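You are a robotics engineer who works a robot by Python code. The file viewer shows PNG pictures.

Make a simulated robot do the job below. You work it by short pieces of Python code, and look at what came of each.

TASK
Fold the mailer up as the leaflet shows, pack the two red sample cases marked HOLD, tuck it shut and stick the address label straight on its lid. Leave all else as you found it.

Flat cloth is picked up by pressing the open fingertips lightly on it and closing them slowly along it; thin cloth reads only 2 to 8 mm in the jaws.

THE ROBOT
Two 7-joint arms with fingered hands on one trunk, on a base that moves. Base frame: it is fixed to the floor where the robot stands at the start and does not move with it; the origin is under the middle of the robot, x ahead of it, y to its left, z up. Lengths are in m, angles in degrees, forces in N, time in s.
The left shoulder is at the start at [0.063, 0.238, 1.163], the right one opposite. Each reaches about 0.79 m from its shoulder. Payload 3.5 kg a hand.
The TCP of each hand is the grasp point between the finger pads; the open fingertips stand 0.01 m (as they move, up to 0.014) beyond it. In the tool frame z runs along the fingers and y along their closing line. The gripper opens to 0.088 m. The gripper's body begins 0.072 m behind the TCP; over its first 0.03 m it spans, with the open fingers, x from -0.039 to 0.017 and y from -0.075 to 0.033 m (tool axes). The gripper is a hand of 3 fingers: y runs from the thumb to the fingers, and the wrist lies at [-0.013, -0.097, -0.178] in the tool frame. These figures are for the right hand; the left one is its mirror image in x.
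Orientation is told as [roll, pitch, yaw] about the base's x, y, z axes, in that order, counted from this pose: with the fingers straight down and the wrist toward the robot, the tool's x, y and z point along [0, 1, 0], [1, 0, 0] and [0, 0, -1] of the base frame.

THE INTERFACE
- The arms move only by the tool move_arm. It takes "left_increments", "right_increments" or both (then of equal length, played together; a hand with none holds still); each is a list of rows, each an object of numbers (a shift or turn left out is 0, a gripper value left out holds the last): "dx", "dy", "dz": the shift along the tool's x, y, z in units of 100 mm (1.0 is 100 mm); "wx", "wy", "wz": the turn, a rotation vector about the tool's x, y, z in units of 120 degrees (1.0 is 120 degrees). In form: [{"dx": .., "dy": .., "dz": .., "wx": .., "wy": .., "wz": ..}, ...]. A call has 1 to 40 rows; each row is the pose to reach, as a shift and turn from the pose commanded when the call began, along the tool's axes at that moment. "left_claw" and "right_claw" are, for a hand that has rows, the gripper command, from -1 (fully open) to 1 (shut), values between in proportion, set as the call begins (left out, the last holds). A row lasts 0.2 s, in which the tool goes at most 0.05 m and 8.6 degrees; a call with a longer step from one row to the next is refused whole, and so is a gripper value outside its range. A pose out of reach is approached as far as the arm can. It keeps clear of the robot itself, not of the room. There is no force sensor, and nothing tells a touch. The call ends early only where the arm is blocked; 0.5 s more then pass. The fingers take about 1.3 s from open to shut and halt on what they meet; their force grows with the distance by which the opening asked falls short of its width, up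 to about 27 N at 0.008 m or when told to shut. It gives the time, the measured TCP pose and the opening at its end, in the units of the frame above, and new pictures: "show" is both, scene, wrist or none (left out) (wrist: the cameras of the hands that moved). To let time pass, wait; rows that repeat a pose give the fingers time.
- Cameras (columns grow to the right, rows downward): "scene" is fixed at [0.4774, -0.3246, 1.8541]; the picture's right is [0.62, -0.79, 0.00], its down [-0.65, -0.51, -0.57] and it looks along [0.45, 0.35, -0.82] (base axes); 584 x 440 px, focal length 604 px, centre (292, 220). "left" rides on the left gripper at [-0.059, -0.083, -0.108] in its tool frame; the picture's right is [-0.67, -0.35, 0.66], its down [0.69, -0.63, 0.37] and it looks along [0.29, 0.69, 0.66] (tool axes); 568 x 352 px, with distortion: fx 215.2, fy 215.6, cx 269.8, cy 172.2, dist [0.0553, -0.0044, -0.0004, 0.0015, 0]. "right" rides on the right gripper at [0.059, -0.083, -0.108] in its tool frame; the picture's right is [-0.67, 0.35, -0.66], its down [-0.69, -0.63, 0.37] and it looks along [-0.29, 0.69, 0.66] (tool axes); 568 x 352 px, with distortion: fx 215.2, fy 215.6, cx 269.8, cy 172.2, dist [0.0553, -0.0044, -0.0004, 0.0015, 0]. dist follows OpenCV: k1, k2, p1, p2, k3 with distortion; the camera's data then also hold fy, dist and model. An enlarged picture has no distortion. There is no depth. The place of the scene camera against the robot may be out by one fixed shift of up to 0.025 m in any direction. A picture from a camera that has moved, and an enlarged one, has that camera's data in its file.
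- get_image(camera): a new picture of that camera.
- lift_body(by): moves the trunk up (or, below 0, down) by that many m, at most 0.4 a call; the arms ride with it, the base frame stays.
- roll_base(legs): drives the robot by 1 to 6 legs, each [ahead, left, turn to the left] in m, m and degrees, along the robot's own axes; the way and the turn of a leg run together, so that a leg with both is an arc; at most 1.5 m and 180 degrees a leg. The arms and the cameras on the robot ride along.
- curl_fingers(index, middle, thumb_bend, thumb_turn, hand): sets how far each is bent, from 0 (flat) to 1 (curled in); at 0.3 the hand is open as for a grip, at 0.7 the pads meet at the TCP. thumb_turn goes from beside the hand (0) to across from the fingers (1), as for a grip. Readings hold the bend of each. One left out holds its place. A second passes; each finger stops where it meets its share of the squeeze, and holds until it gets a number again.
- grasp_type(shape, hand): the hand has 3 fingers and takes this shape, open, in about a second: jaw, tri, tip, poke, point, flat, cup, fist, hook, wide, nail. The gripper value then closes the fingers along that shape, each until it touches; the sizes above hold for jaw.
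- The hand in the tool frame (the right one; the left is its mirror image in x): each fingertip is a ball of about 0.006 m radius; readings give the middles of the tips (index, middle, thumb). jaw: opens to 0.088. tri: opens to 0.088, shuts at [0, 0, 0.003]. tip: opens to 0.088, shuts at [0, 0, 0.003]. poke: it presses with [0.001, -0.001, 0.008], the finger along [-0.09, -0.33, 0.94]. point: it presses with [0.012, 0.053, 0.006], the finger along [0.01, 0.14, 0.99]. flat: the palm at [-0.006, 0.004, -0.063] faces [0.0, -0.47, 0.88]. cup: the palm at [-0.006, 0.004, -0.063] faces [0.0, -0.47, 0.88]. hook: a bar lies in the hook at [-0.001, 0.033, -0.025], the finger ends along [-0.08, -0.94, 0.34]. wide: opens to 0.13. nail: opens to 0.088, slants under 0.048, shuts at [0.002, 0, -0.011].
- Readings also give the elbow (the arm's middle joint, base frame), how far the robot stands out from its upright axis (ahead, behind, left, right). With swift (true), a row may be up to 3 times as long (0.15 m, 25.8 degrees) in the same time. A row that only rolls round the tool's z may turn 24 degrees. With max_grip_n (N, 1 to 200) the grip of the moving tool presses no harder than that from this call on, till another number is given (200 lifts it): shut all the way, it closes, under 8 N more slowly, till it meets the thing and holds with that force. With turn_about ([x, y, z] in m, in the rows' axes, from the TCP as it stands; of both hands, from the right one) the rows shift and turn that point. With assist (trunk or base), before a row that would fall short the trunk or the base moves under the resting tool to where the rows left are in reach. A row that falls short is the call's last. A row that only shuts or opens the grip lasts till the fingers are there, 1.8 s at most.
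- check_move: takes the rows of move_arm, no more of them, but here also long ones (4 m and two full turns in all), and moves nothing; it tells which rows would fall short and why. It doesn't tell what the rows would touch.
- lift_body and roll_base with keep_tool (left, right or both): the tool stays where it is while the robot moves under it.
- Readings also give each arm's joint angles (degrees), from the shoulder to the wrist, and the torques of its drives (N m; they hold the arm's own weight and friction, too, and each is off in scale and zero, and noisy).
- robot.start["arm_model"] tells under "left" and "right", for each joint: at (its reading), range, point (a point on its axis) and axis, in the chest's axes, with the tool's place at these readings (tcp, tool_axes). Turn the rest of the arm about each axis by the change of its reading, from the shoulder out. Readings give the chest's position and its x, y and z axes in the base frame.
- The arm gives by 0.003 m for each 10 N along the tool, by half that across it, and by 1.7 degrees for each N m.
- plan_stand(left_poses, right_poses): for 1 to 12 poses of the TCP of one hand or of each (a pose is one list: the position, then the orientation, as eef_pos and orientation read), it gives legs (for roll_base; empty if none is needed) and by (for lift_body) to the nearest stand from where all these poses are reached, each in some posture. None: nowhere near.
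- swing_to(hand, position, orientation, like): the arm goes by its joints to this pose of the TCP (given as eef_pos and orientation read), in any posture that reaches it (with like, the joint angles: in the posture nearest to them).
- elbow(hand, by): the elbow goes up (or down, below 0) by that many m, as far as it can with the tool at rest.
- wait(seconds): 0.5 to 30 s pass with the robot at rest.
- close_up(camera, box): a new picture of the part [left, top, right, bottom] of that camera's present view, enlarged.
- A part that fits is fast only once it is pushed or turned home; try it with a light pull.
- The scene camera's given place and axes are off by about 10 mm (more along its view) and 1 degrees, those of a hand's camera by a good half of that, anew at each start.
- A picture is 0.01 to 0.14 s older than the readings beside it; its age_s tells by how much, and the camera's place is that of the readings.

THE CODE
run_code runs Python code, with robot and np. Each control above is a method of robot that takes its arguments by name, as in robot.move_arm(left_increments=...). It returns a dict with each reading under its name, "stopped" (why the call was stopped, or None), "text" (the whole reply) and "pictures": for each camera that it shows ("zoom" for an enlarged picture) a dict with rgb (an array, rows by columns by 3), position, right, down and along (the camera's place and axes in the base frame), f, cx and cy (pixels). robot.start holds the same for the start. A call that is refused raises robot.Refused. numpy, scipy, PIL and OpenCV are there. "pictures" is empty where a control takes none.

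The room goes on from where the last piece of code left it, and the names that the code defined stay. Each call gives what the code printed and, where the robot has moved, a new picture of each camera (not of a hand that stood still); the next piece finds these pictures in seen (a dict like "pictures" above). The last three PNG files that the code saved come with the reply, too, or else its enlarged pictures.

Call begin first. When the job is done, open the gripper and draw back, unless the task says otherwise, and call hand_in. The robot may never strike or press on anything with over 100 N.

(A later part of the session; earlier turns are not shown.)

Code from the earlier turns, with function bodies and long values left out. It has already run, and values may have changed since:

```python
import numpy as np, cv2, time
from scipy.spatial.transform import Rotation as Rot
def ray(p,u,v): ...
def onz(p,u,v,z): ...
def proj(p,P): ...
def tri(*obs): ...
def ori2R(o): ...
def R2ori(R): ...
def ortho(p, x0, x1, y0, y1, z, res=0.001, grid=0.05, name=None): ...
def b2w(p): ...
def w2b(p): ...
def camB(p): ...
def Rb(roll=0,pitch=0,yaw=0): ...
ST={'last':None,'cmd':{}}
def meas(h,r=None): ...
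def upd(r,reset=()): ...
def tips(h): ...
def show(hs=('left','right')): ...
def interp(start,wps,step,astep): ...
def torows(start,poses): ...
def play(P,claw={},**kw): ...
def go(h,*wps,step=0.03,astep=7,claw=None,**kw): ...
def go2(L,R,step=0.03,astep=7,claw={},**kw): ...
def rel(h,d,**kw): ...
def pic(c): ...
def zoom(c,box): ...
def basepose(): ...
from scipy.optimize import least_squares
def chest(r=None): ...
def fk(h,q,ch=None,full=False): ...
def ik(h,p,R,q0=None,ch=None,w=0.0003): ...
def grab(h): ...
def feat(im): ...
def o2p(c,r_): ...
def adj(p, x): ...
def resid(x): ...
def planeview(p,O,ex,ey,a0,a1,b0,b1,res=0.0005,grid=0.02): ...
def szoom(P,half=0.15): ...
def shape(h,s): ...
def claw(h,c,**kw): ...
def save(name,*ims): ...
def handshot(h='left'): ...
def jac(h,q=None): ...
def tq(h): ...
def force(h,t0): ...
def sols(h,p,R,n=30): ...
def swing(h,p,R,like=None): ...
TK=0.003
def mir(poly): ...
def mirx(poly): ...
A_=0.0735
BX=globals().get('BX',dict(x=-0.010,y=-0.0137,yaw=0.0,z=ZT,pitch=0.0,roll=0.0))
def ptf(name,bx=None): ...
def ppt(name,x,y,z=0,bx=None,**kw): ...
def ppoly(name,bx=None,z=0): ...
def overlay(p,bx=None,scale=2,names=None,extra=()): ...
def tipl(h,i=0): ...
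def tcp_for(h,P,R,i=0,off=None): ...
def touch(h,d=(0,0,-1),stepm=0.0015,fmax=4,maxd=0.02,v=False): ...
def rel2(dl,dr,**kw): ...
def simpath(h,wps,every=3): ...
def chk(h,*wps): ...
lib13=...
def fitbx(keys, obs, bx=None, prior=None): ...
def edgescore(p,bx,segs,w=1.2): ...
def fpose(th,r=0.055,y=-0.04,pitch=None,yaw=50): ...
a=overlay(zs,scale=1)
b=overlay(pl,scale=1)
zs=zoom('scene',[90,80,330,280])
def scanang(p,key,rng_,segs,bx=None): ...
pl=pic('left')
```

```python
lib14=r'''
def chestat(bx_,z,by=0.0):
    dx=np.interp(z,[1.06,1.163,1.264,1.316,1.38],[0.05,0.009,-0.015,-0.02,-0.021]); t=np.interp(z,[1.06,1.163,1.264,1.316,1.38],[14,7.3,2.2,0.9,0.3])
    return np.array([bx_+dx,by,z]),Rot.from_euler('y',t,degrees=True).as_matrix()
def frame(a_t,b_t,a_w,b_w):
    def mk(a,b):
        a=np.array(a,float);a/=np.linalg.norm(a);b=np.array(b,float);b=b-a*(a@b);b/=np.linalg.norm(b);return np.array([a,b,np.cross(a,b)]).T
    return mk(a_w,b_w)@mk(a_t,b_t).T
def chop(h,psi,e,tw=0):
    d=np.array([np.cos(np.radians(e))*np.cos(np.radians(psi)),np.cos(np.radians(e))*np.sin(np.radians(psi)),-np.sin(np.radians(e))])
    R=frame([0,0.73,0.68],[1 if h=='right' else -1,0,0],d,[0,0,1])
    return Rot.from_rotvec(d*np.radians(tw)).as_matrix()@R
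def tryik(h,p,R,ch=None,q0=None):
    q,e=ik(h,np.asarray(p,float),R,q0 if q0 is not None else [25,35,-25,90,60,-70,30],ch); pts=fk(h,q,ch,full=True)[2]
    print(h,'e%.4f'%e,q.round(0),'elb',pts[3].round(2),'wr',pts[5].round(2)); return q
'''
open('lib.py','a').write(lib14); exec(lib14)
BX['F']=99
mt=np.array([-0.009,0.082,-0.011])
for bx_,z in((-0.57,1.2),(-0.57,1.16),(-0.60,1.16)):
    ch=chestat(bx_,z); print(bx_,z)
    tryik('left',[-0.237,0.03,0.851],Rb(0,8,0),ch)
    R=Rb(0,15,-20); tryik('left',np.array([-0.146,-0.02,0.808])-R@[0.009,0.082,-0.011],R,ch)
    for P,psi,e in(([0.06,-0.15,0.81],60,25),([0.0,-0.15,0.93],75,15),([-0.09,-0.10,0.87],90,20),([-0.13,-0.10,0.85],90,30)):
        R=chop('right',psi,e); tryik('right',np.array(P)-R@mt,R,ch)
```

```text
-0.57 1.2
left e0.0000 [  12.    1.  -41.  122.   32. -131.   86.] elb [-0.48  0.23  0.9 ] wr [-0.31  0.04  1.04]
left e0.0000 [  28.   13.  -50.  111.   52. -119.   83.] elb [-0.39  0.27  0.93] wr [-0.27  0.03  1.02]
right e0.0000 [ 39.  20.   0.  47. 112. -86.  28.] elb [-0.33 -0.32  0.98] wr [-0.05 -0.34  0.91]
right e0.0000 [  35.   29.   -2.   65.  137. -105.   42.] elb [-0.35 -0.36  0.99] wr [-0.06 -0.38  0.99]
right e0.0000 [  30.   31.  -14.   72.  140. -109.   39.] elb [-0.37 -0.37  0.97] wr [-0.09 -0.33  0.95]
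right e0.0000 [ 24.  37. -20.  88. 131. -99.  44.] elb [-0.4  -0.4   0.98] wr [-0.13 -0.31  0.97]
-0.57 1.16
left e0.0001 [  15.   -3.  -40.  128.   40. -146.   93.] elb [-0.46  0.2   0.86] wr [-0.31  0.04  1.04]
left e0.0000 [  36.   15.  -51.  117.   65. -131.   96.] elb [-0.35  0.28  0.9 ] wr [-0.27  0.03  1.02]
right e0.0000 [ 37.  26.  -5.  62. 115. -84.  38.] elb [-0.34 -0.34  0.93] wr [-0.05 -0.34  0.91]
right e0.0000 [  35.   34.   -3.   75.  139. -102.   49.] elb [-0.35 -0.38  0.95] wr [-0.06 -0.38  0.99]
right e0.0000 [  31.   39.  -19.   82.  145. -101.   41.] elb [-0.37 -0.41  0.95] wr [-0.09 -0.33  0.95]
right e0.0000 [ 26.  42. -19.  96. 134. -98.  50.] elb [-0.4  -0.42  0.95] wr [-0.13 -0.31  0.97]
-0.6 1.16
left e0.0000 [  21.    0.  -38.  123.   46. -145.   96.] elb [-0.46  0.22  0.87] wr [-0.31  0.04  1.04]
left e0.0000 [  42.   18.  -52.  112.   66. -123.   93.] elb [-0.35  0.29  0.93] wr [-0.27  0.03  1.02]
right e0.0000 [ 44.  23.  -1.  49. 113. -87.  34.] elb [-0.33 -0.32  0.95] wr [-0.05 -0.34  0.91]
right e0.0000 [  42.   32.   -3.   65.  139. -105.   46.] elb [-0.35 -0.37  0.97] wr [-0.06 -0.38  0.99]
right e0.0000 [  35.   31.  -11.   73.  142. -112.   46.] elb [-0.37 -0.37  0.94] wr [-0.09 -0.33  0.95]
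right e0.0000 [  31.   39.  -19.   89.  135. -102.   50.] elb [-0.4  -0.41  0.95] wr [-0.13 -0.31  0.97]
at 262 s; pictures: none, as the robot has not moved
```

```python
rel('right',[-0.02,-0.03,0.03])
go('right',([-0.30,-0.25,0.95],Rb(0,-15,45)),([-0.17,-0.33,0.98],Rb(0,0,30)))
rel('left',[0,0,0.12]); go('left',([-0.17,0.12,0.98],Rb(0,0,-30)))
r=upd(robot.roll_base(legs=[[0.065,0,0]],keep_tool='both'),('left','right'))
r=upd(robot.lift_body(by=-0.055,keep_tool='both'),('left','right'))
show(); print(basepose(),chest())
zs=zoom('scene',[90,60,370,290]); save('a.png',overlay(zs))
```

```text
left p [-0.1716  0.1206  0.9818] ori [  0.1  -0.1 -30.2] err mm [0. 0. 0.] deg 0.0 w 0.0799 q [33.4, 33.3, -23.9, 128.1, 76.4, -116.4, 63.7] elb [-0.385  0.377  1.002]
right p [-0.1714 -0.3286  0.9805] ori [-0.2 -0.1 30. ] err mm [0. 0. 0.] deg 0.0 w 0.0002 q [43.9, 98.0, -54.8, 121.7, 91.4, -39.2, 22.9] elb [-0.483 -0.53   1.256]
[-0.5944  0.0025 -0.1   ] (array([-0.6009,  0.0009,  1.2103]), array([[ 0.9969,  0.0012,  0.0787],
       [-0.0012,  1.    , -0.001 ],
       [-0.0787,  0.0009,  0.9969]]))
at 276 s; pictures: scene, right, left, a.png
```

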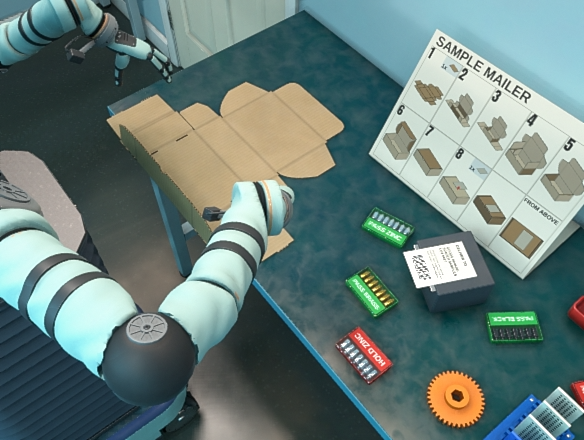

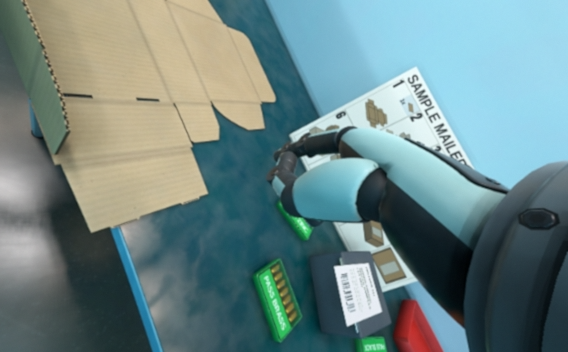

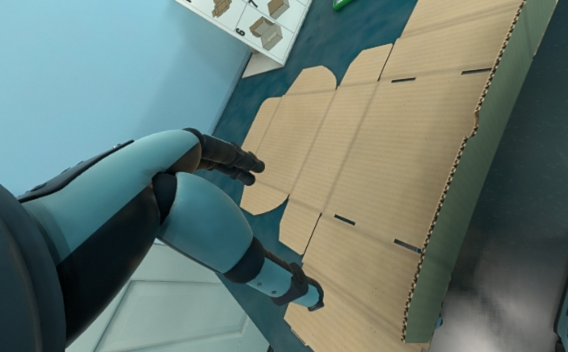

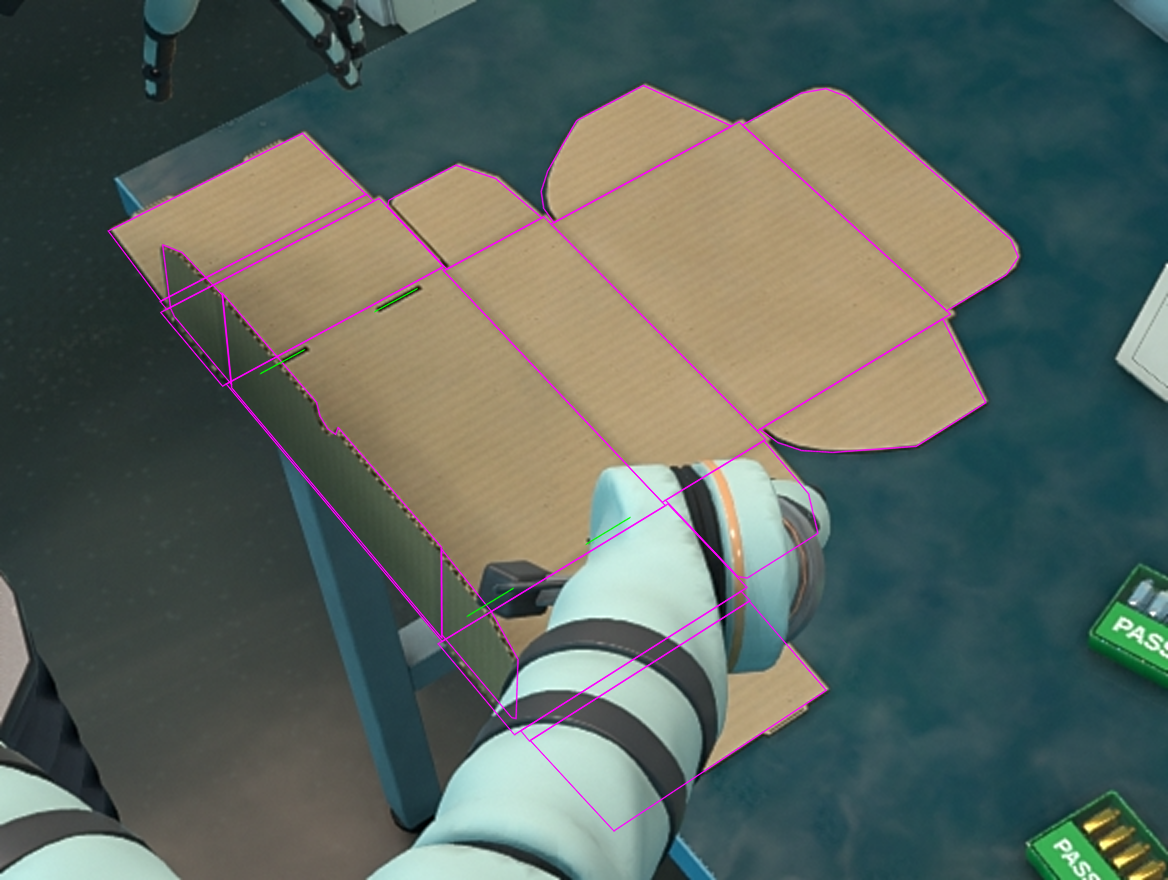

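```python
shape('right','flat'); r=upd(robot.curl_fingers(hand='right',index=0.18,middle=0.2,thumb_bend=0.05,thumb_turn=0.1)); print(r['right_fingertips'],r['right_bend'])
R=chop('right',68,25)
W=[(tcp_for('right',[0.0,-0.24,0.92],R,1),R),(tcp_for('right',[0.05,-0.21,0.87],R,1),R),(tcp_for('right',[0.05,-0.21,0.815],R,1),R)]
simpath('right',W); print(chk('right',*W))
go('right',*W[:2]); show(['right'])
Pw=ppt('F',-A_-0.05,0.07,-TK/2); print(Pw)
Rw=Rb(0,8,0)
go('left',(Pw+[0.008,0,0.07],Rw),claw=0.0); show(['left'])
go('left',(Pw,Rw),step=0.015); print(tips('left'))
```

```text
[[0.007, 0.0675, -0.0079], [-0.0088, 0.0812, -0.007], [0.0731, 0.013, -0.0397]] [0.13, 0.05, 0.33, 0.14]
0 e0.0000 [ 45.  92. -54. 114. 106. -43.  16.] elb [-0.47 -0.53  1.24] wr [-0.22 -0.4   1.15]
3 e0.0000 [ 46.  78. -52.  90. 139. -59.  11.] elb [-0.42 -0.51  1.18] wr [-0.15 -0.43  1.11]
6 e0.0000 [ 48.  61. -51.  64. 162. -77.  16.] elb [-0.37 -0.46  1.12] wr [-0.09 -0.45  1.05]
9 e0.0073 [ 61.  32. -42.  11. 162. -99.  14.] elb [-0.29 -0.33  1.09] wr [-0.04 -0.42  0.98]
10 e0.0156 [ 59.  31. -43.  11. 161. -95.  10.] elb [-0.29 -0.33  1.08] wr [-0.05 -0.41  0.95]
11 e0.0245 [ 57.  30. -44.  11. 161. -91.   6.] elb [-0.3  -0.32  1.07] wr [-0.06 -0.41  0.93]
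right hand would fall short: row 9, 10, 11 (row 9: the arm is stretched; short by 0.005 m and 0.0 degrees; the last pose is in reach with the trunk moved by -0.1 m; with assist the robot looks for a place from which the rows are in reach)
right fingertips at the last pose, as now bent (base frame): [[1.155, 0.125, 0.834], [1.167, 0.12, 0.815], [1.09, 0.086, 0.956]]
NOTE ['right hand out of reach, approached as far as the arm can: row 14 (row 14: the arm is stretched; short by 0.008 m and 0.0 degrees)']
Traceback (most recent call last):
  File "code46", line 6, in <module>
    go('right',*W[:2]); show(['right'])
    ~~^^^^^^^^^^^^^^^^
RuntimeError: short
at 286 s; pictures: scene, right
```

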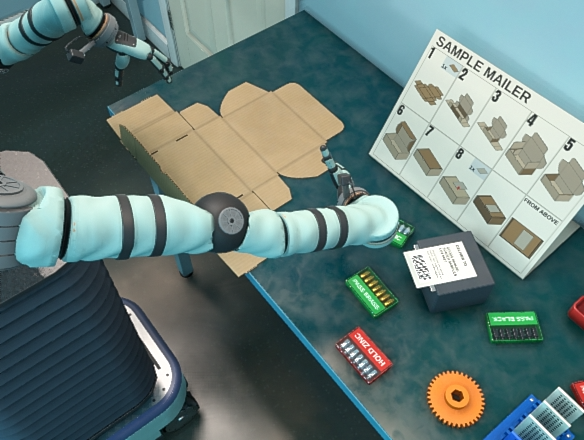

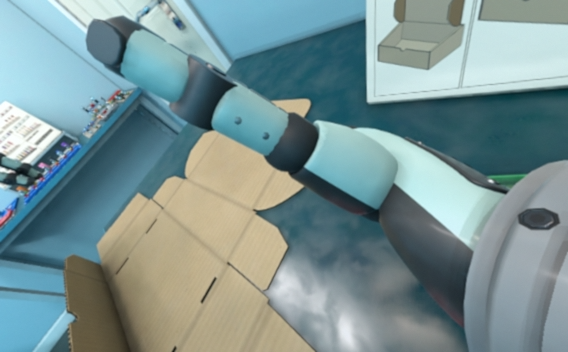

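```python
r=ST['last']; print(r['right_fingertips'],r['right_bend'])
R=chop('right',55,25)
go('right',(tcp_for('right',[0.02,-0.21,0.90],R,1),R))
r=upd(robot.lift_body(by=-0.05,keep_tool='both'),('left','right')); print(chest()[0])
r=upd(robot.curl_fingers(hand='right',index=0.18,middle=0.2,thumb_bend=0.5,thumb_turn=0.1)); rel('right',[0,0,0]); r=ST['last'];print(r['right_fingertips'],r['right_bend'])
show()
W=[(tcp_for('right',[0.05,-0.21,0.87],R,1),R),(tcp_for('right',[0.05,-0.21,0.815],R,1),R),(tcp_for('right',[0.06,-0.15,0.815],R,1),R)]
simpath('right',W); print(chk('right',*W))
```

```text
[[0.0072, 0.0636, -0.005], [-0.0088, 0.0812, -0.007], [0.0881, -0.0416, -0.0638]] [0.18, 0.06, 0.09, 0.09]
[-0.5829  0.0008  1.1581]
[[0.0072, 0.0636, -0.005], [-0.0088, 0.0812, -0.007], [0.0836, -0.0139, -0.0525]] [0.18, 0.06, 0.38, 0.2]
left p [-0.1703  0.1203  0.9811] ori [  0.1  -0.1 -30.2] err mm [ 1.1 -0.3 -1.3] deg 0.1 w 0.0799 q [44.0, 38.7, -22.7, 133.2, 90.5, -125.3, 77.6] elb [-0.336  0.39   0.986]
right p [-0.0563 -0.2125  0.9326] ori [72.2 18.3  9.1] err mm [ 0.3  0.1 -1.2] deg 0.1 w 0.1053 q [34.6, 53.6, -22.4, 82.8, 132.7, -64.3, 45.2] elb [-0.393 -0.456  1.007]
0 e0.0000 [ 37.  50. -23.  75. 133. -67.  42.] elb [-0.38 -0.44  1.  ] wr [-0.09 -0.4   0.99]
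3 e0.0000 [ 39.  41. -23.  58. 134. -71.  29.] elb [-0.36 -0.4   0.97] wr [-0.08 -0.4   0.92]
5 e0.0000 [ 41.  37. -27.  61. 128. -63.  32.] elb [-0.35 -0.38  0.97] wr [-0.07 -0.34  0.92]
every row is in reach
right fingertips at the last pose, as now bent (base frame): [[1.18, 0.185, 0.833], [1.191, 0.177, 0.814], [1.134, 0.165, 0.941]]
at 294 s; pictures: scene, right
```

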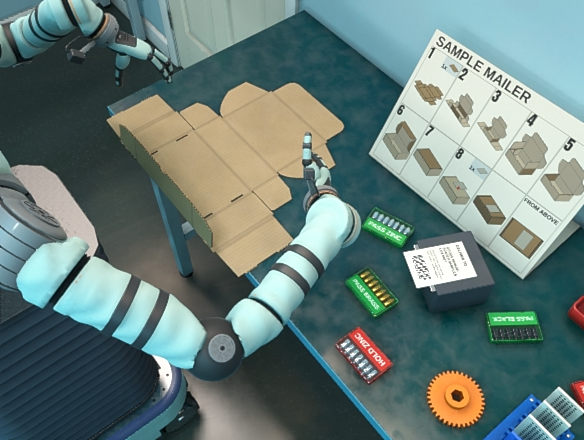

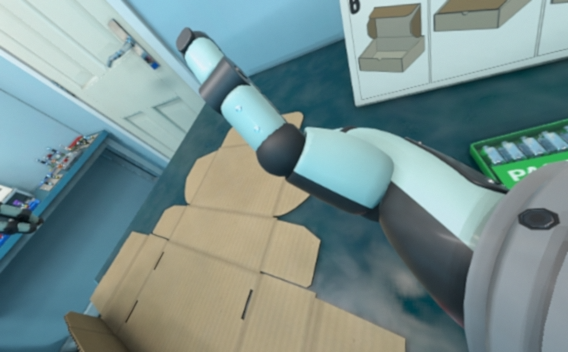

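```python
shape('right','flat'); upd(robot.wait(seconds=1)); r=ST['last'];print(r['right_fingertips'],r['right_bend'])
r=upd(robot.curl_fingers(hand='right',index=0.2,middle=0.22)); upd(robot.wait(seconds=0.5)); r=ST['last'];print(r['right_fingertips'],r['right_bend'])
Pw=ppt('F',-A_-0.05,0.07,-TK/2); print(Pw)
Rw=Rb(0,8,0)
print(chk('left',(Pw+[0.008,0,0.07],Rw),(Pw,Rw),(Pw+[-0.02,0,-0.01],Rb(0,-10,0))))
simpath('left',[(Pw+[0.008,0,0.07],Rw),(Pw,Rw),(Pw+[-0.02,0,-0.01],Rb(0,-10,0))])
```

```text
[[0.0088, 0.0796, -0.0203], [-0.009, 0.0866, -0.013], [0.0341, 0.0476, -0.0398]] [0.01, 0.01, 0.32, 0.0]
[[0.007, 0.0629, -0.0042], [-0.0089, 0.0705, -0.001], [0.0341, 0.0476, -0.0398]] [0.2, 0.14, 0.33, 0.05]
[-0.2375  0.0567  0.8499]
every row is in reach
left fingertips at the last pose, as now bent (base frame): [[0.981, 0.438, 0.845], [0.984, 0.452, 0.843], [0.886, 0.466, 0.829]]
0 e0.0000 [  46.   38.  -30.  135.   89. -131.   93.] elb [-0.33  0.38  0.99] wr [-0.26  0.15  1.15]
3 e0.0000 [  61.   35.  -58.  133.   98. -146.  148.] elb [-0.28  0.34  1.02] wr [-0.3   0.07  1.11]
6 e0.0000 [  47.   33.  -69.  133.   63. -137.  139.] elb [-0.33  0.35  0.96] wr [-0.35  0.07  1.02]
7 e0.0000 [  46.   32.  -77.  135.   50. -140.  143.] elb [-0.34  0.35  0.95] wr [-0.38  0.07  1.  ]
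at 300 s; pictures: scene, right
```

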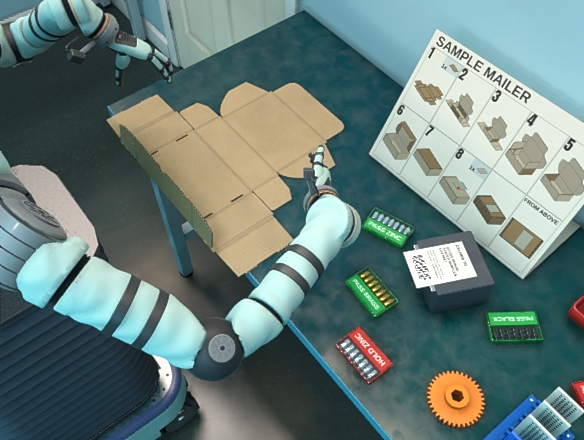

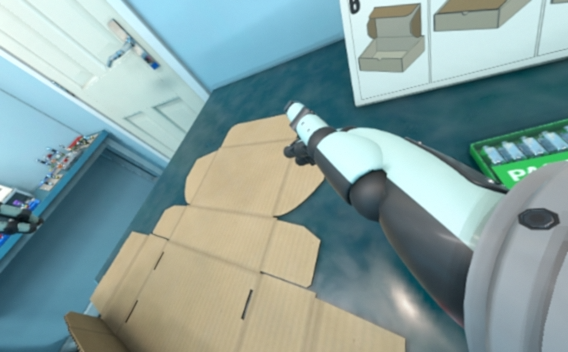

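```python
def Ry(a): return Rot.from_euler('y',a,degrees=True).as_matrix()
def Rx(a): return Rot.from_euler('x',a,degrees=True).as_matrix()
def Rz(a): return Rot.from_euler('z',a,degrees=True).as_matrix()
open('lib.py','a').write('''
def Ry(a): return Rot.from_euler('y',a,degrees=True).as_matrix()
def Rx(a): return Rot.from_euler('x',a,degrees=True).as_matrix()
def Rz(a): return Rot.from_euler('z',a,degrees=True).as_matrix()
''')
Rw=Rb(-35,9,0); Pw=ppt('F',-A_-0.052,0.065,-TK/2)
W=[(Pw-Rw[:,2]*0.07,Rw),(Pw,Rw)]
simpath('left',W); print(chk('left',*W))
go('left',W[0],claw=0.0); go('left',W[1],step=0.015); show(['left']); print(tips('left'))
claw('left',1,max_grip_n=10); rel('left',[0,0,0]); print(tips('left'),ST['last']['left_grip_width'])
R=chop('right',55,25)
go('right',(tcp_for('right',[0.05,-0.215,0.86],R,1),R),(tcp_for('right',[0.05,-0.215,0.813],R,1),R),step=0.02); print(tips('right')); show()
```

```text
0 e0.0000 [  39.   37.  -22.  134.   87. -123.   83.] elb [-0.35  0.39  0.96] wr [-0.26  0.19  1.14]
3 e0.0000 [  24.   35.  -21.  138.   74. -109.   96.] elb [-0.42  0.39  0.92] wr [-0.29  0.2   1.08]
6 e0.0000 [ 12.  25. -30. 133.  52. -95.  92.] elb [-0.49  0.35  0.88] wr [-0.31  0.16  1.  ]
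every row is in reach
left fingertips at the last pose, as now bent (base frame): [[0.999, 0.428, 0.844], [0.999, 0.439, 0.834], [0.904, 0.456, 0.858]]
left p [-0.2371  0.0491  0.8514] ori [-35.    9.1   0.1] err mm [ 0.  -2.6 -0.5] deg 0.1 w 0.0432 q [10.3, 20.9, -27.5, 133.6, 51.8, -97.7, 89.1] elb [-0.501  0.333  0.869]
[[-0.2099  0.0433  0.8482]
 [-0.2108  0.0553  0.8395]
 [-0.2665  0.0473  0.8535]]
[[-0.2326  0.0417  0.8515]
 [-0.2323  0.0563  0.8443]
 [-0.2435  0.0472  0.8499]] 0.0002
[[ 0.0566 -0.2132  0.8278]
 [ 0.0506 -0.2149  0.8123]
 [ 0.0577 -0.239   0.8674]]
left p [-0.2369  0.0497  0.8516] ori [-35.    9.    0.2] err mm [ 0.3 -2.  -0.3] deg 0.2 w 0.0002 q [10.3, 20.9, -27.5, 133.7, 51.8, -97.8, 89.1] elb [-0.501  0.333  0.869]
right p [-0.0051 -0.2213  0.8399] ori [72.3 18.2  9.2] err mm [ 0.6  0.1 -0.5] deg 0.2 w 0.0323 q [44.2, 38.3, -22.5, 48.0, 135.8, -74.9, 26.3] elb [-0.337 -0.385  0.98 ]
at 310 s; pictures: scene, right, left
```

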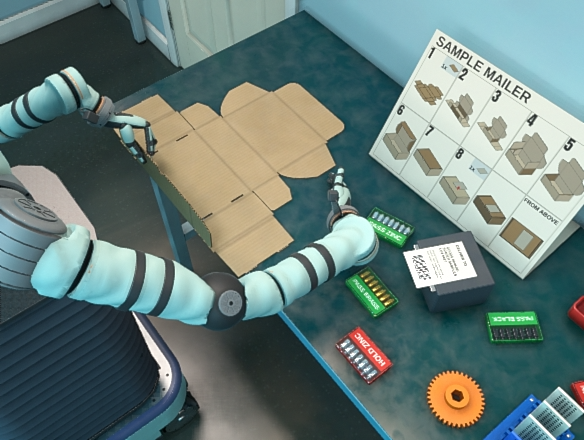

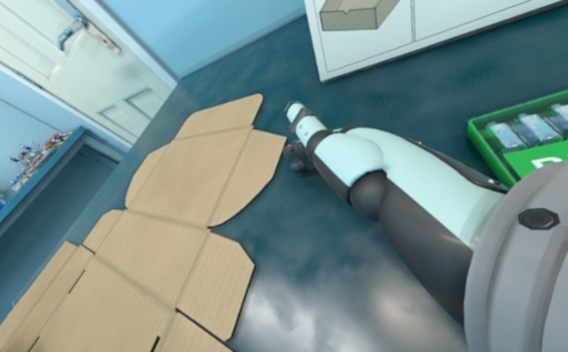

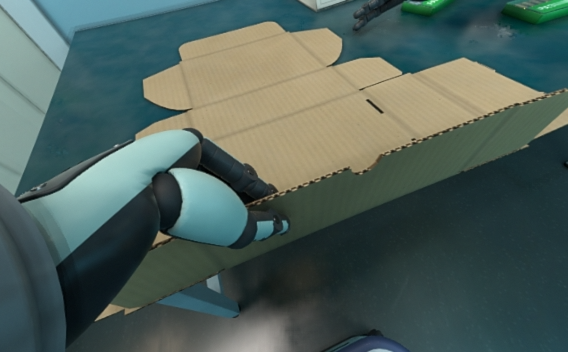

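```python
piv=np.array([-0.215,0,0.799]); pl0,Rl0=ST['cmd']['left']
def tilt(a): 
    Q=Ry(-a); return piv+Q@(pl0-piv),Q@Rl0
go('left',*[tilt(a) for a in range(2,21,2)],step=0.004,astep=2); show(['left'])
b=dict(BX); Q=Ry(-20); c=piv+Q@(np.array([BX['x'],BX['y'],BX['z']])-piv); b.update(x=c[0],z=c[2],pitch=-20,B=-6,lid=-3)
pr=pic('right'); save('a.png',overlay(pr,b))
zs=zoom('scene',[90,20,370,250]); save('b.png',overlay(zs,b,scale=1))
```

```text
left p [-0.2538  0.0508  0.8419] ori [-35.4 -10.8   0.3] err mm [ 0.1 -0.9  0.8] deg 0.5 w 0.0002 q [-3.2, 24.6, -34.8, 137.0, 20.1, -65.6, 73.3] elb [-0.577  0.354  0.871]
at 312 s; pictures: scene, left, a.png, b.png
```

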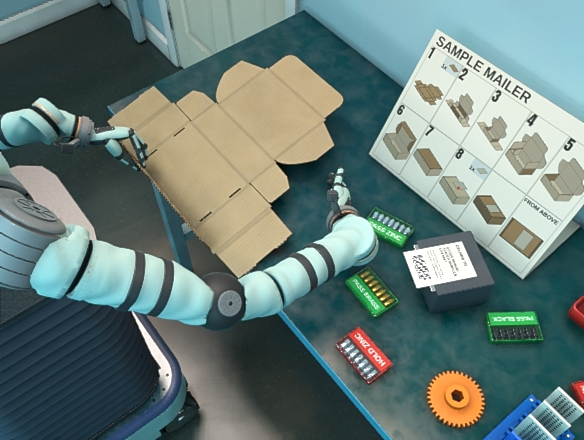

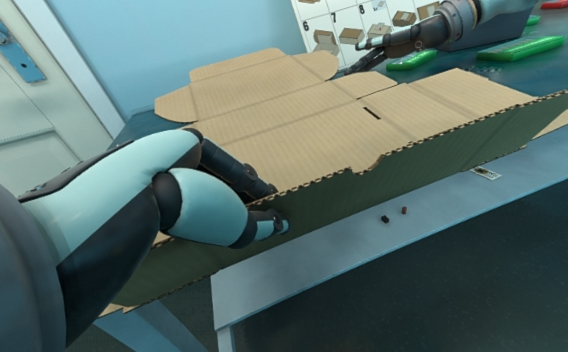

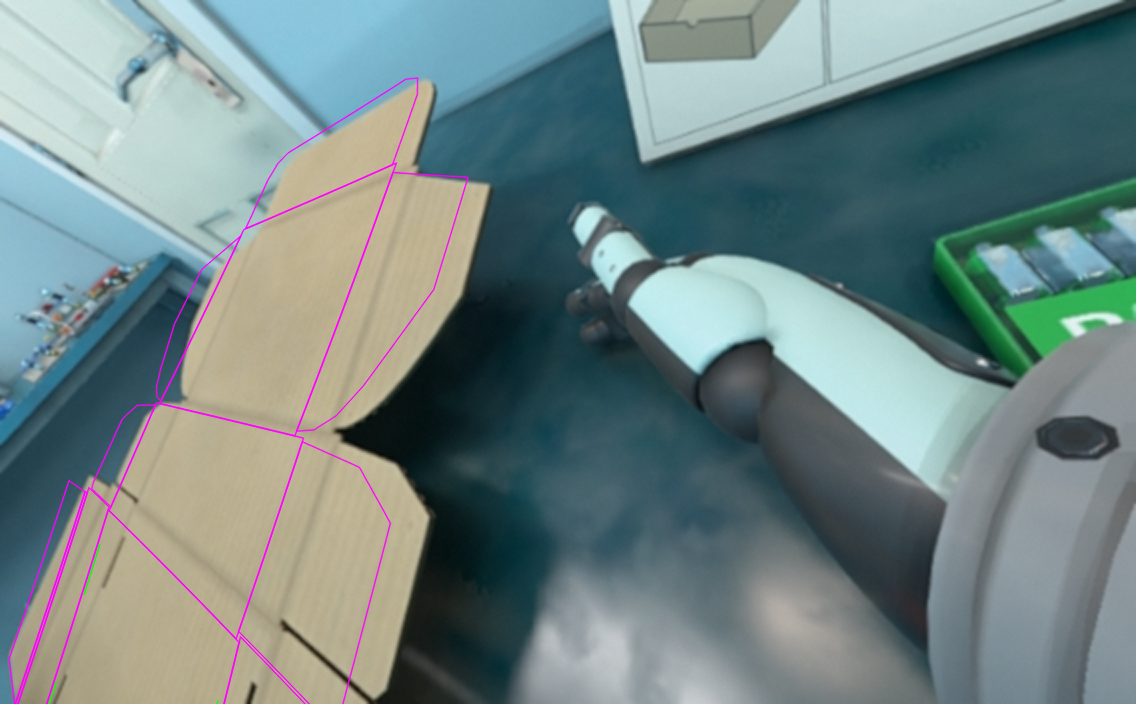

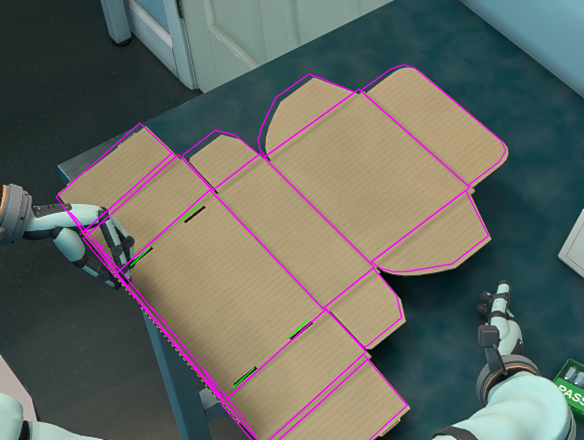

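```python
go('left',*[tilt(a) for a in range(22,29,2)],step=0.004,astep=2); show(['left'])
pr=pic('right')
b=dict(BX); Q=Ry(-23); c=piv+Q@(np.array([BX['x'],BX['y'],BX['z']])-piv); b.update(x=c[0],z=c[2],pitch=-23,B=-2,lid=-1)
print(ppt('dR',0.237,-0.169,bx=b))
save('a.png',overlay(pr,b))
```

```text
left p [-0.26    0.0507  0.8364] ori [-35.1 -18.6   0.2] err mm [-0.6 -1.   1.1] deg 0.4 w 0.0002 q [-8.1, 25.3, -37.0, 135.6, 6.9, -51.9, 69.3] elb [-0.604  0.354  0.879]
[ 0.0455 -0.181   0.9047]
at 313 s; pictures: scene, left, a.png
```

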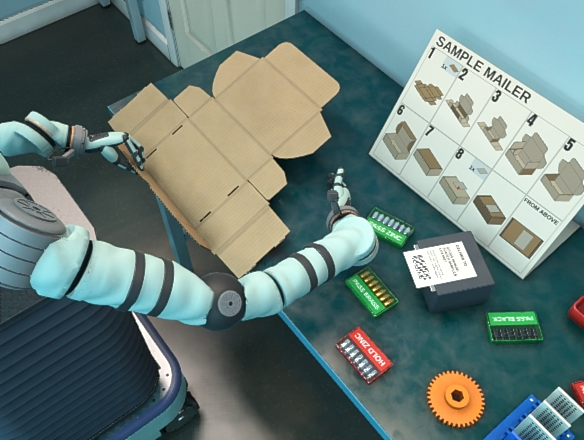

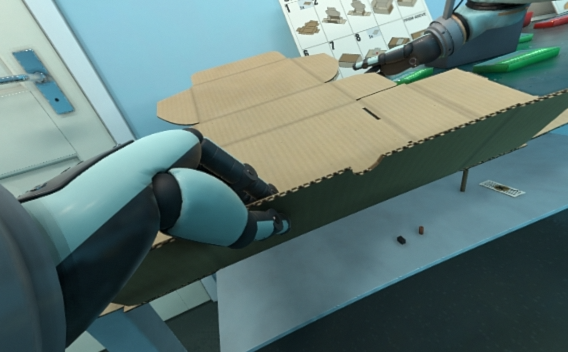

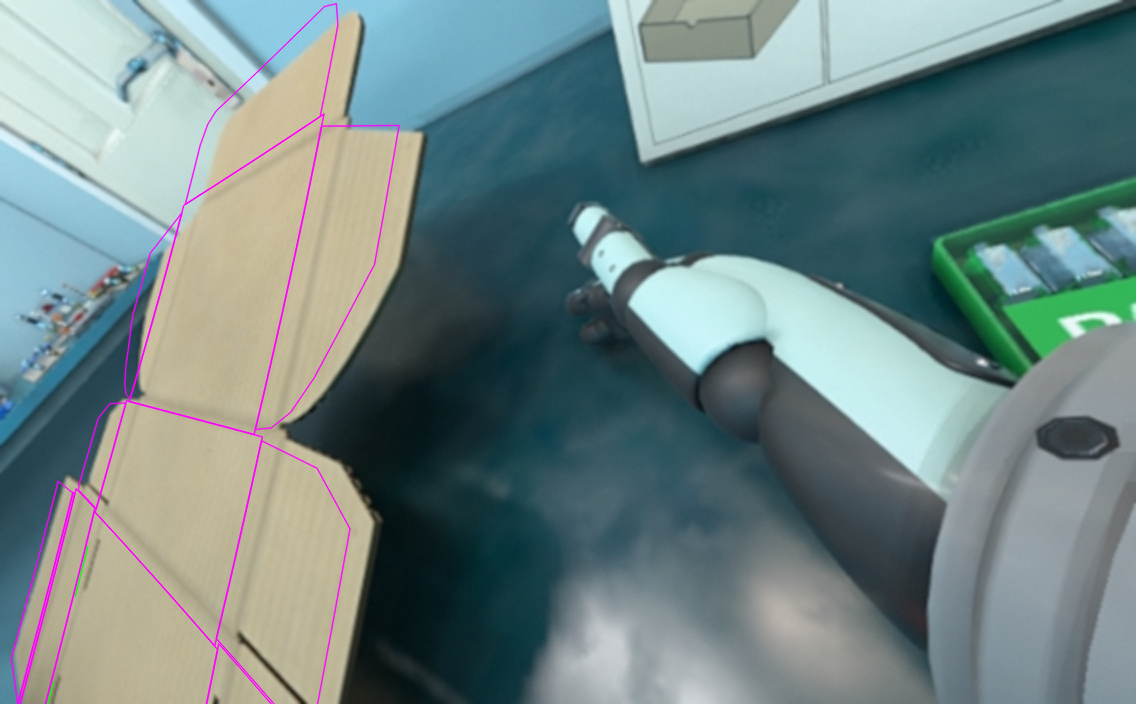

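```python
R=chop('right',62,20)
W=[(tcp_for('right',[0.04,-0.20,0.812],R,1),R),(tcp_for('right',[0.04,-0.135,0.812],R,1),R)]
print(chk('right',*W))
go('right',*W,step=0.012); print(tips('right')); show(['right'])
a=pic('right')['rgb']
go('left',*[tilt(a) for a in range(26,-1,-2)],step=0.004,astep=2); show(['left'])
save('a.png',a,pic('right')['rgb'])
```

```text
every row is in reach
right fingertips at the last pose, as now bent (base frame): [[1.18, 0.197, 0.827], [1.176, 0.197, 0.811], [1.177, 0.168, 0.864]]
[[ 0.0433 -0.1351  0.827 ]
 [ 0.0382 -0.1363  0.8111]
 [ 0.0459 -0.1637  0.8646]]
right p [-0.0174 -0.1514  0.8353] ori [76.1 14.6 17.2] err mm [-1.8 -1.2 -0.8] deg 0.1 w 0.0323 q [45.6, 30.7, -22.0, 46.2, 136.4, -77.2, 21.8] elb [-0.324 -0.351  0.967]
left p [-0.2362  0.0522  0.8511] ori [-35.1   8.9   0.4] err mm [ 0.9  0.5 -0.8] deg 0.4 w 0.0002 q [9.6, 20.0, -26.8, 133.9, 51.7, -98.2, 88.3] elb [-0.505  0.331  0.867]
at 319 s; pictures: scene, right, left, a.png
```

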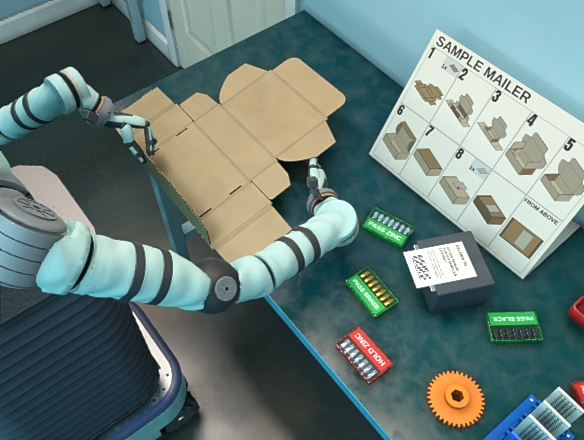

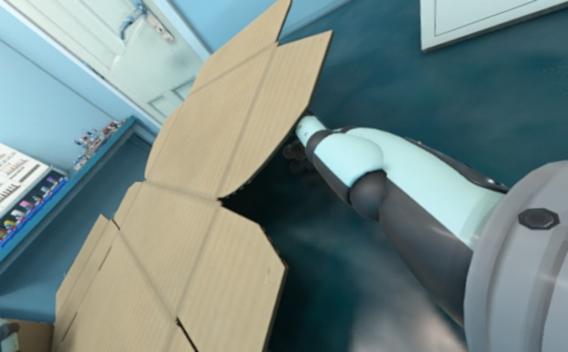

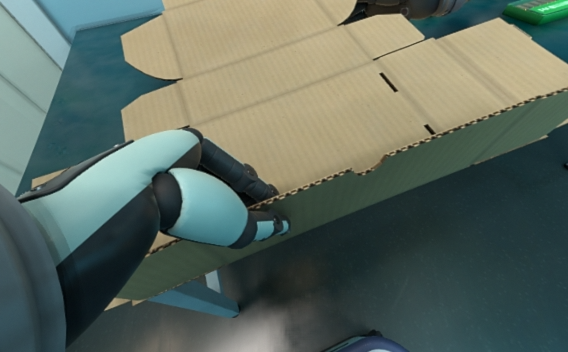

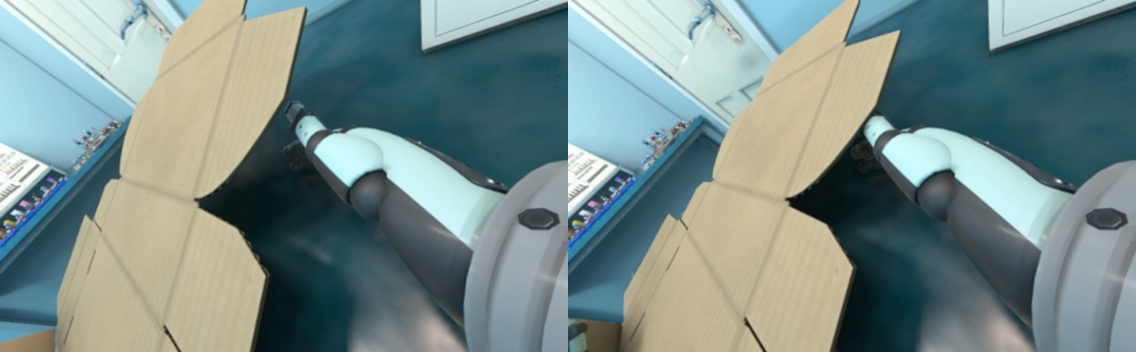

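```python
rel('right',[0.0,0.012,0],step=0.006)
go('left',*[tilt(a) for a in range(2,11,2)],step=0.004,astep=2)
claw('left',0.0)
p,R=ST['cmd']['left']; go('left',(p-R[:,2]*0.07,None))
shape('left','flat'); upd(robot.wait(seconds=0.5)); print(ST['last']['left_fingertips'])
r=upd(robot.curl_fingers(hand='left',index=0.12,middle=0.16)); upd(robot.wait(seconds=0.5)); print(ST['last']['left_fingertips'])
Rh=Rb(-10,12,-25)
W=[(tcp_for('left',[-0.16,0.02,0.93],Rh,1),Rh),(tcp_for('left',[-0.146,-0.02,0.808],Rh,1),Rh)]
simpath('left',W); print(chk('left',*W))
print(np.array(ST['last']['left_fingertips'])@Rh.T+W[1][0])
go('left',W[0])
zs=zoom('scene',[90,20,370,250]); save('b.png',overlay(zs,scale=2,names=['base','F']))
```

```text
NOTE ['left hand out of reach, approached as far as the arm can: row 3 (row 3: joint 4 at its end (1 is at the shoulder); short by 0.012 m and 0.0 degrees)']
Traceback (most recent call last):
  File "code53", line 5, in <module>
    p,R=ST['cmd']['left']; go('left',(p-R[:,2]*0.07,None))
                           ~~^^^^^^^^^^^^^^^^^^^^^^^^^^^^^
RuntimeError: short
at 324 s; pictures: scene, right, left
```

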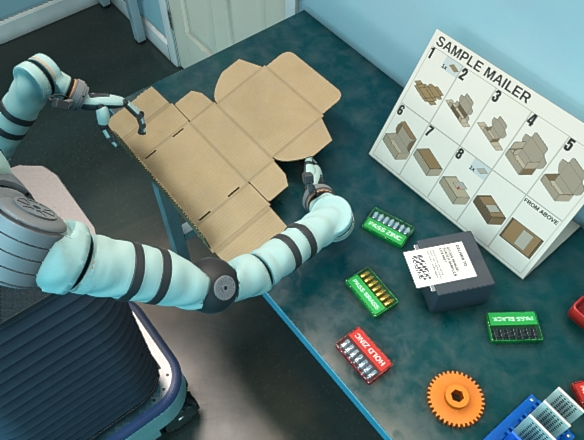

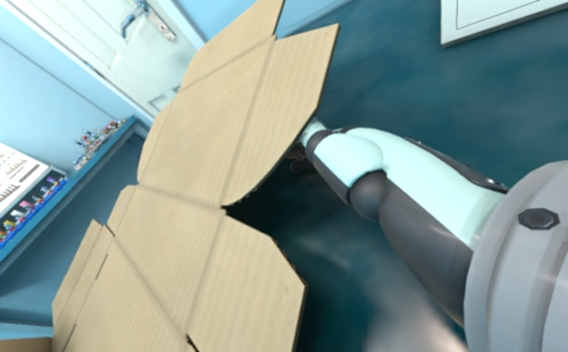

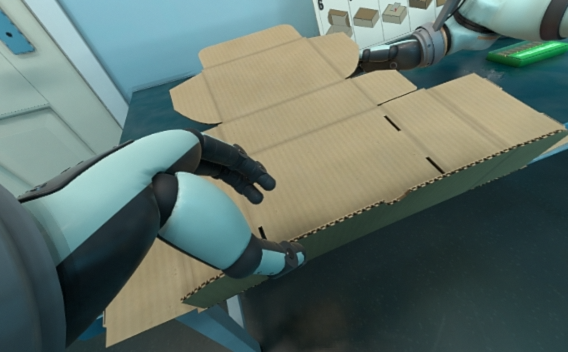

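```python
show(['left']); print(tips('left'))
rel('left',[0.005,-0.015,0.02]); print(tips('left'))
go('left',([-0.18,0.06,0.95],Rb(-25,10,-15)))
shape('left','flat'); upd(robot.wait(seconds=0.5)); print(ST['last']['left_fingertips'])
r=upd(robot.curl_fingers(hand='left',index=0.12,middle=0.16)); upd(robot.wait(seconds=0.5)); print(ST['last']['left_fingertips'])
Rh=Rb(-10,12,-25)
W=[(tcp_for('left',[-0.15,0.0,0.90],Rh,1),Rh),(tcp_for('left',[-0.146,-0.02,0.808],Rh,1),Rh)]
simpath('left',W); print(chk('left',*W))
print(np.array(ST['last']['left_fingertips'])@Rh.T+W[1][0])
zs=zoom('scene',[90,20,370,250]); save('b.png',overlay(zs,scale=2,names=['base','F']))
```

```text
left p [-0.2479  0.0845  0.8932] ori [-35.   -0.9   0. ] err mm [0. 0. 0.] deg 0.0 w 0.0422 q [-1.7, 2.2, -13.0, 144.2, 51.9, -106.0, 65.4] elb [-0.568  0.246  0.852]
[[-0.2199  0.0776  0.8949]
 [-0.2198  0.0912  0.8854]
 [-0.2769  0.0827  0.8904]]
NOTE ["left hand out of reach, approached as far as the arm can: row 1 (row 1: the arm would meet the robot's body; short by 0.018 m and 0.0 degrees)"]
Traceback (most recent call last):
  File "code54", line 3, in <module>
    rel('left',[0.005,-0.015,0.02]); print(tips('left'))
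    ~~~^^^^^^^^^^^^^^^^^^^^^^^^^^^^
RuntimeError: short
at 324 s; pictures: scene, left
```

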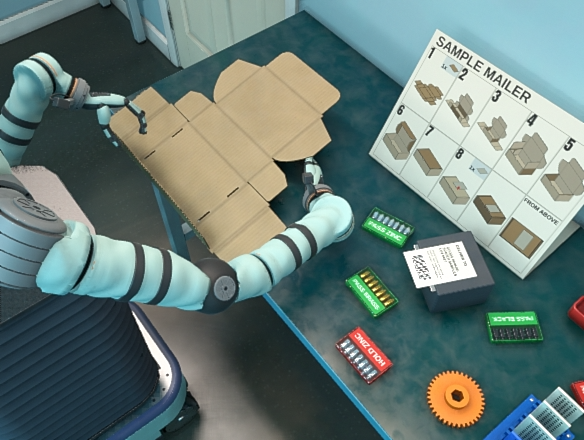

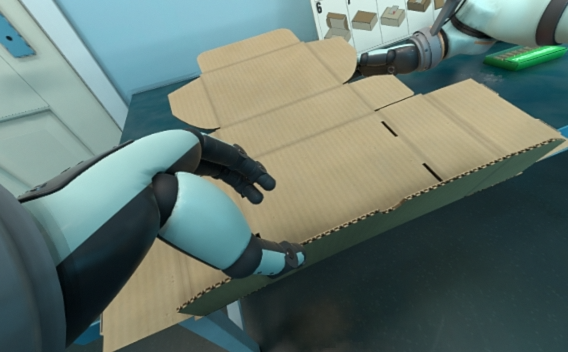

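```python
print(tips('left'))
W=[([-0.19,0.085,0.905],Rb(-35,5,0))]
print(chk('left',*W)); go('left',*W); show(['left'])
r=upd(robot.elbow(hand='left',by=0.1)); show()
go('left',([-0.17,0.07,0.93],Rb(-20,12,-20)))
shape('left','flat'); upd(robot.wait(seconds=0.5)); print(ST['last']['left_fingertips'])
r=upd(robot.curl_fingers(hand='left',index=0.12,middle=0.16)); upd(robot.wait(seconds=0.5)); print(ST['last']['left_fingertips'])
Rh=Rb(-10,12,-25)
W=[(tcp_for('left',[-0.15,0.0,0.90],Rh,1),Rh),(tcp_for('left',[-0.146,-0.02,0.808],Rh,1),Rh)]
simpath('left',W); print(chk('left',*W))
print(np.array(ST['last']['left_fingertips'])@Rh.T+W[1][0])
zs=zoom('scene',[90,20,370,250]); save('b.png',overlay(zs,scale=2,names=['base','F']))
```

```text
[[-0.2174  0.0733  0.9007]
 [-0.2173  0.0869  0.8912]
 [-0.2744  0.0783  0.8962]]
every row is in reach
left fingertips at the last pose, as now bent (base frame): [[1.031, 0.453, 0.904], [1.034, 0.466, 0.895], [0.977, 0.471, 0.906]]
left p [-0.1884  0.0843  0.9052] ori [-35.2   5.2   0.1] err mm [ 1.6 -0.7  0.2] deg 0.3 w 0.0422 q [14.0, 1.3, -5.9, 133.2, 63.2, -119.3, 76.1] elb [-0.484  0.243  0.858]
left p [-0.1891  0.0854  0.9042] ori [-35.2   5.2   0.1] err mm [ 0.9  0.4 -0.8] deg 0.3 w 0.0422 q [27.2, 44.6, -31.3, 134.0, 61.3, -85.5, 101.6] elb [-0.416  0.431  0.952]
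right p [-0.0161 -0.1401  0.8361] ori [76.1 14.6 17.4] err mm [-0.5 -1.9  0. ] deg 0.2 w 0.0321 q [45.2, 30.0, -22.5, 48.0, 135.0, -75.3, 22.4] elb [-0.328 -0.35   0.966]
[[-0.0096, 0.0805, -0.021], [0.0089, 0.0889, -0.0156], [-0.0336, 0.0485, -0.039]]
[[-0.0079, 0.0687, -0.0093], [0.0084, 0.0711, -0.0016], [-0.0347, 0.0471, -0.0402]]
0 e0.0000 [  54.   42.  -46.  124.   86. -103.   93.] elb [-0.3   0.39  1.02] wr [-0.23  0.12  1.11]
3 e0.0000 [  51.   33.  -56.  119.   72. -102.   92.] elb [-0.31  0.35  0.98] wr [-0.25  0.07  1.04]
4 e0.0000 [ 49.  31. -58. 115.  66. -97.  89.] elb [-0.32  0.34  0.97] wr [-0.25  0.07  1.01]
every row is in reach
left fingertips at the last pose, as now bent (base frame): [[1.014, 0.342, 0.819], [1.023, 0.354, 0.809], [0.989, 0.334, 0.858]]
[[-0.1524 -0.0333  0.8187]
 [-0.146  -0.02    0.808 ]
 [-0.1738 -0.0465  0.8575]]
at 331 s; pictures: scene, left, b.png
```

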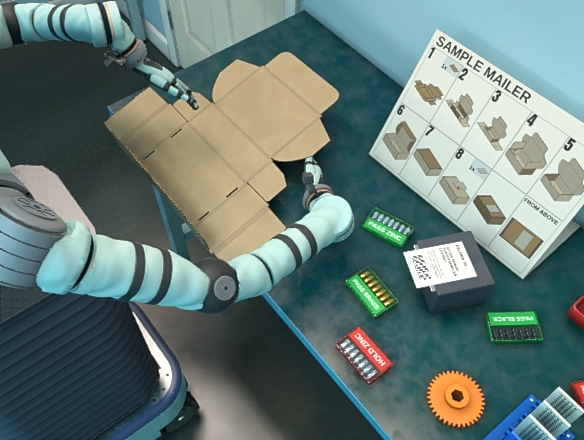

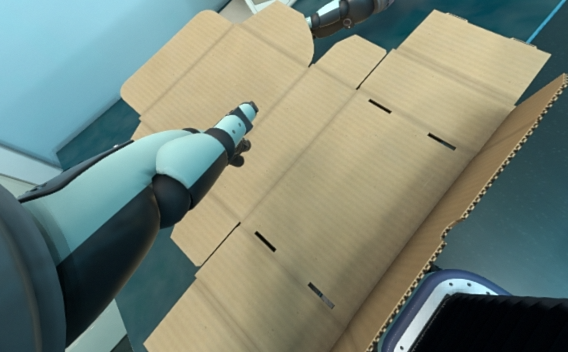

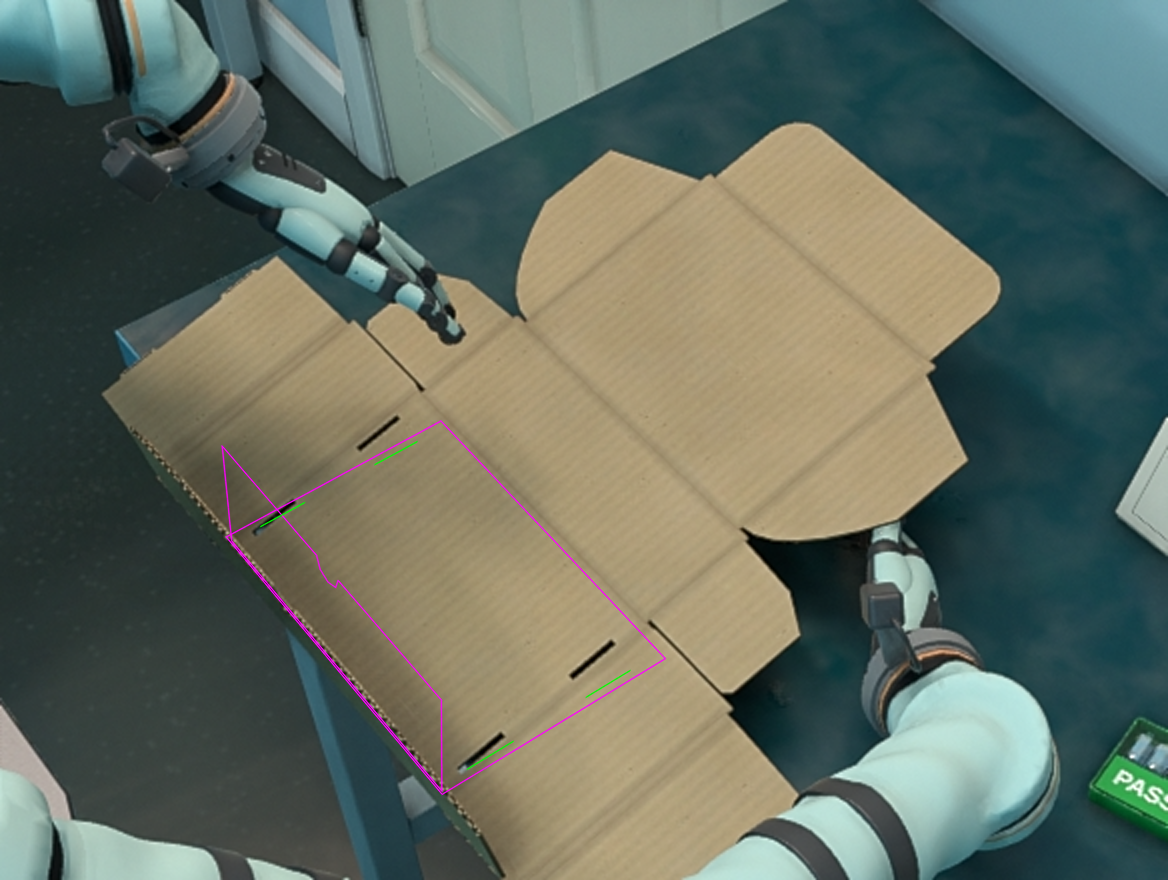

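```python
r=upd(robot.curl_fingers(hand='left',index=0.25)); upd(robot.wait(seconds=0.5)); print(ST['last']['left_fingertips'])
Rh=Rb(0,12,-25)
go('left',(tcp_for('left',[-0.15,-0.015,0.89],Rh,1),Rh))
go('left',(tcp_for('left',[-0.149,-0.02,0.835],Rh,1),Rh),step=0.012)
go('left',(tcp_for('left',[-0.146,-0.02,0.803],Rh,1),Rh),step=0.004); show(); print(tips('left'))
BX.update(B=27,lid=5,dR=5)
zs=zoom('scene',[90,20,370,250]); save('b.png',overlay(zs,scale=2))
```

```text
[[-0.0051, 0.0547, 0.0003], [0.0087, 0.0695, -0.0015], [-0.0347, 0.0471, -0.0402]]
left p [-0.211   0.0005  0.8206] ori [ -0.   11.1 -25. ] err mm [ 0.6 -0.5  4.6] deg 0.9 w 0.0346 q [54.8, 28.9, -65.0, 115.2, 66.0, -105.9, 95.0] elb [-0.298  0.32   0.983]
right p [-0.0167 -0.1399  0.8355] ori [76.3 14.6 17.3] err mm [-1.  -1.7 -0.6] deg 0.2 w 0.0314 q [45.2, 30.0, -22.5, 48.1, 135.1, -75.3, 22.5] elb [-0.324 -0.347  0.963]
[[-0.1645 -0.0268  0.8098]
 [-0.1452 -0.0206  0.8087]
 [-0.1767 -0.0538  0.851 ]]
at 338 s; pictures: scene, left, b.png
```

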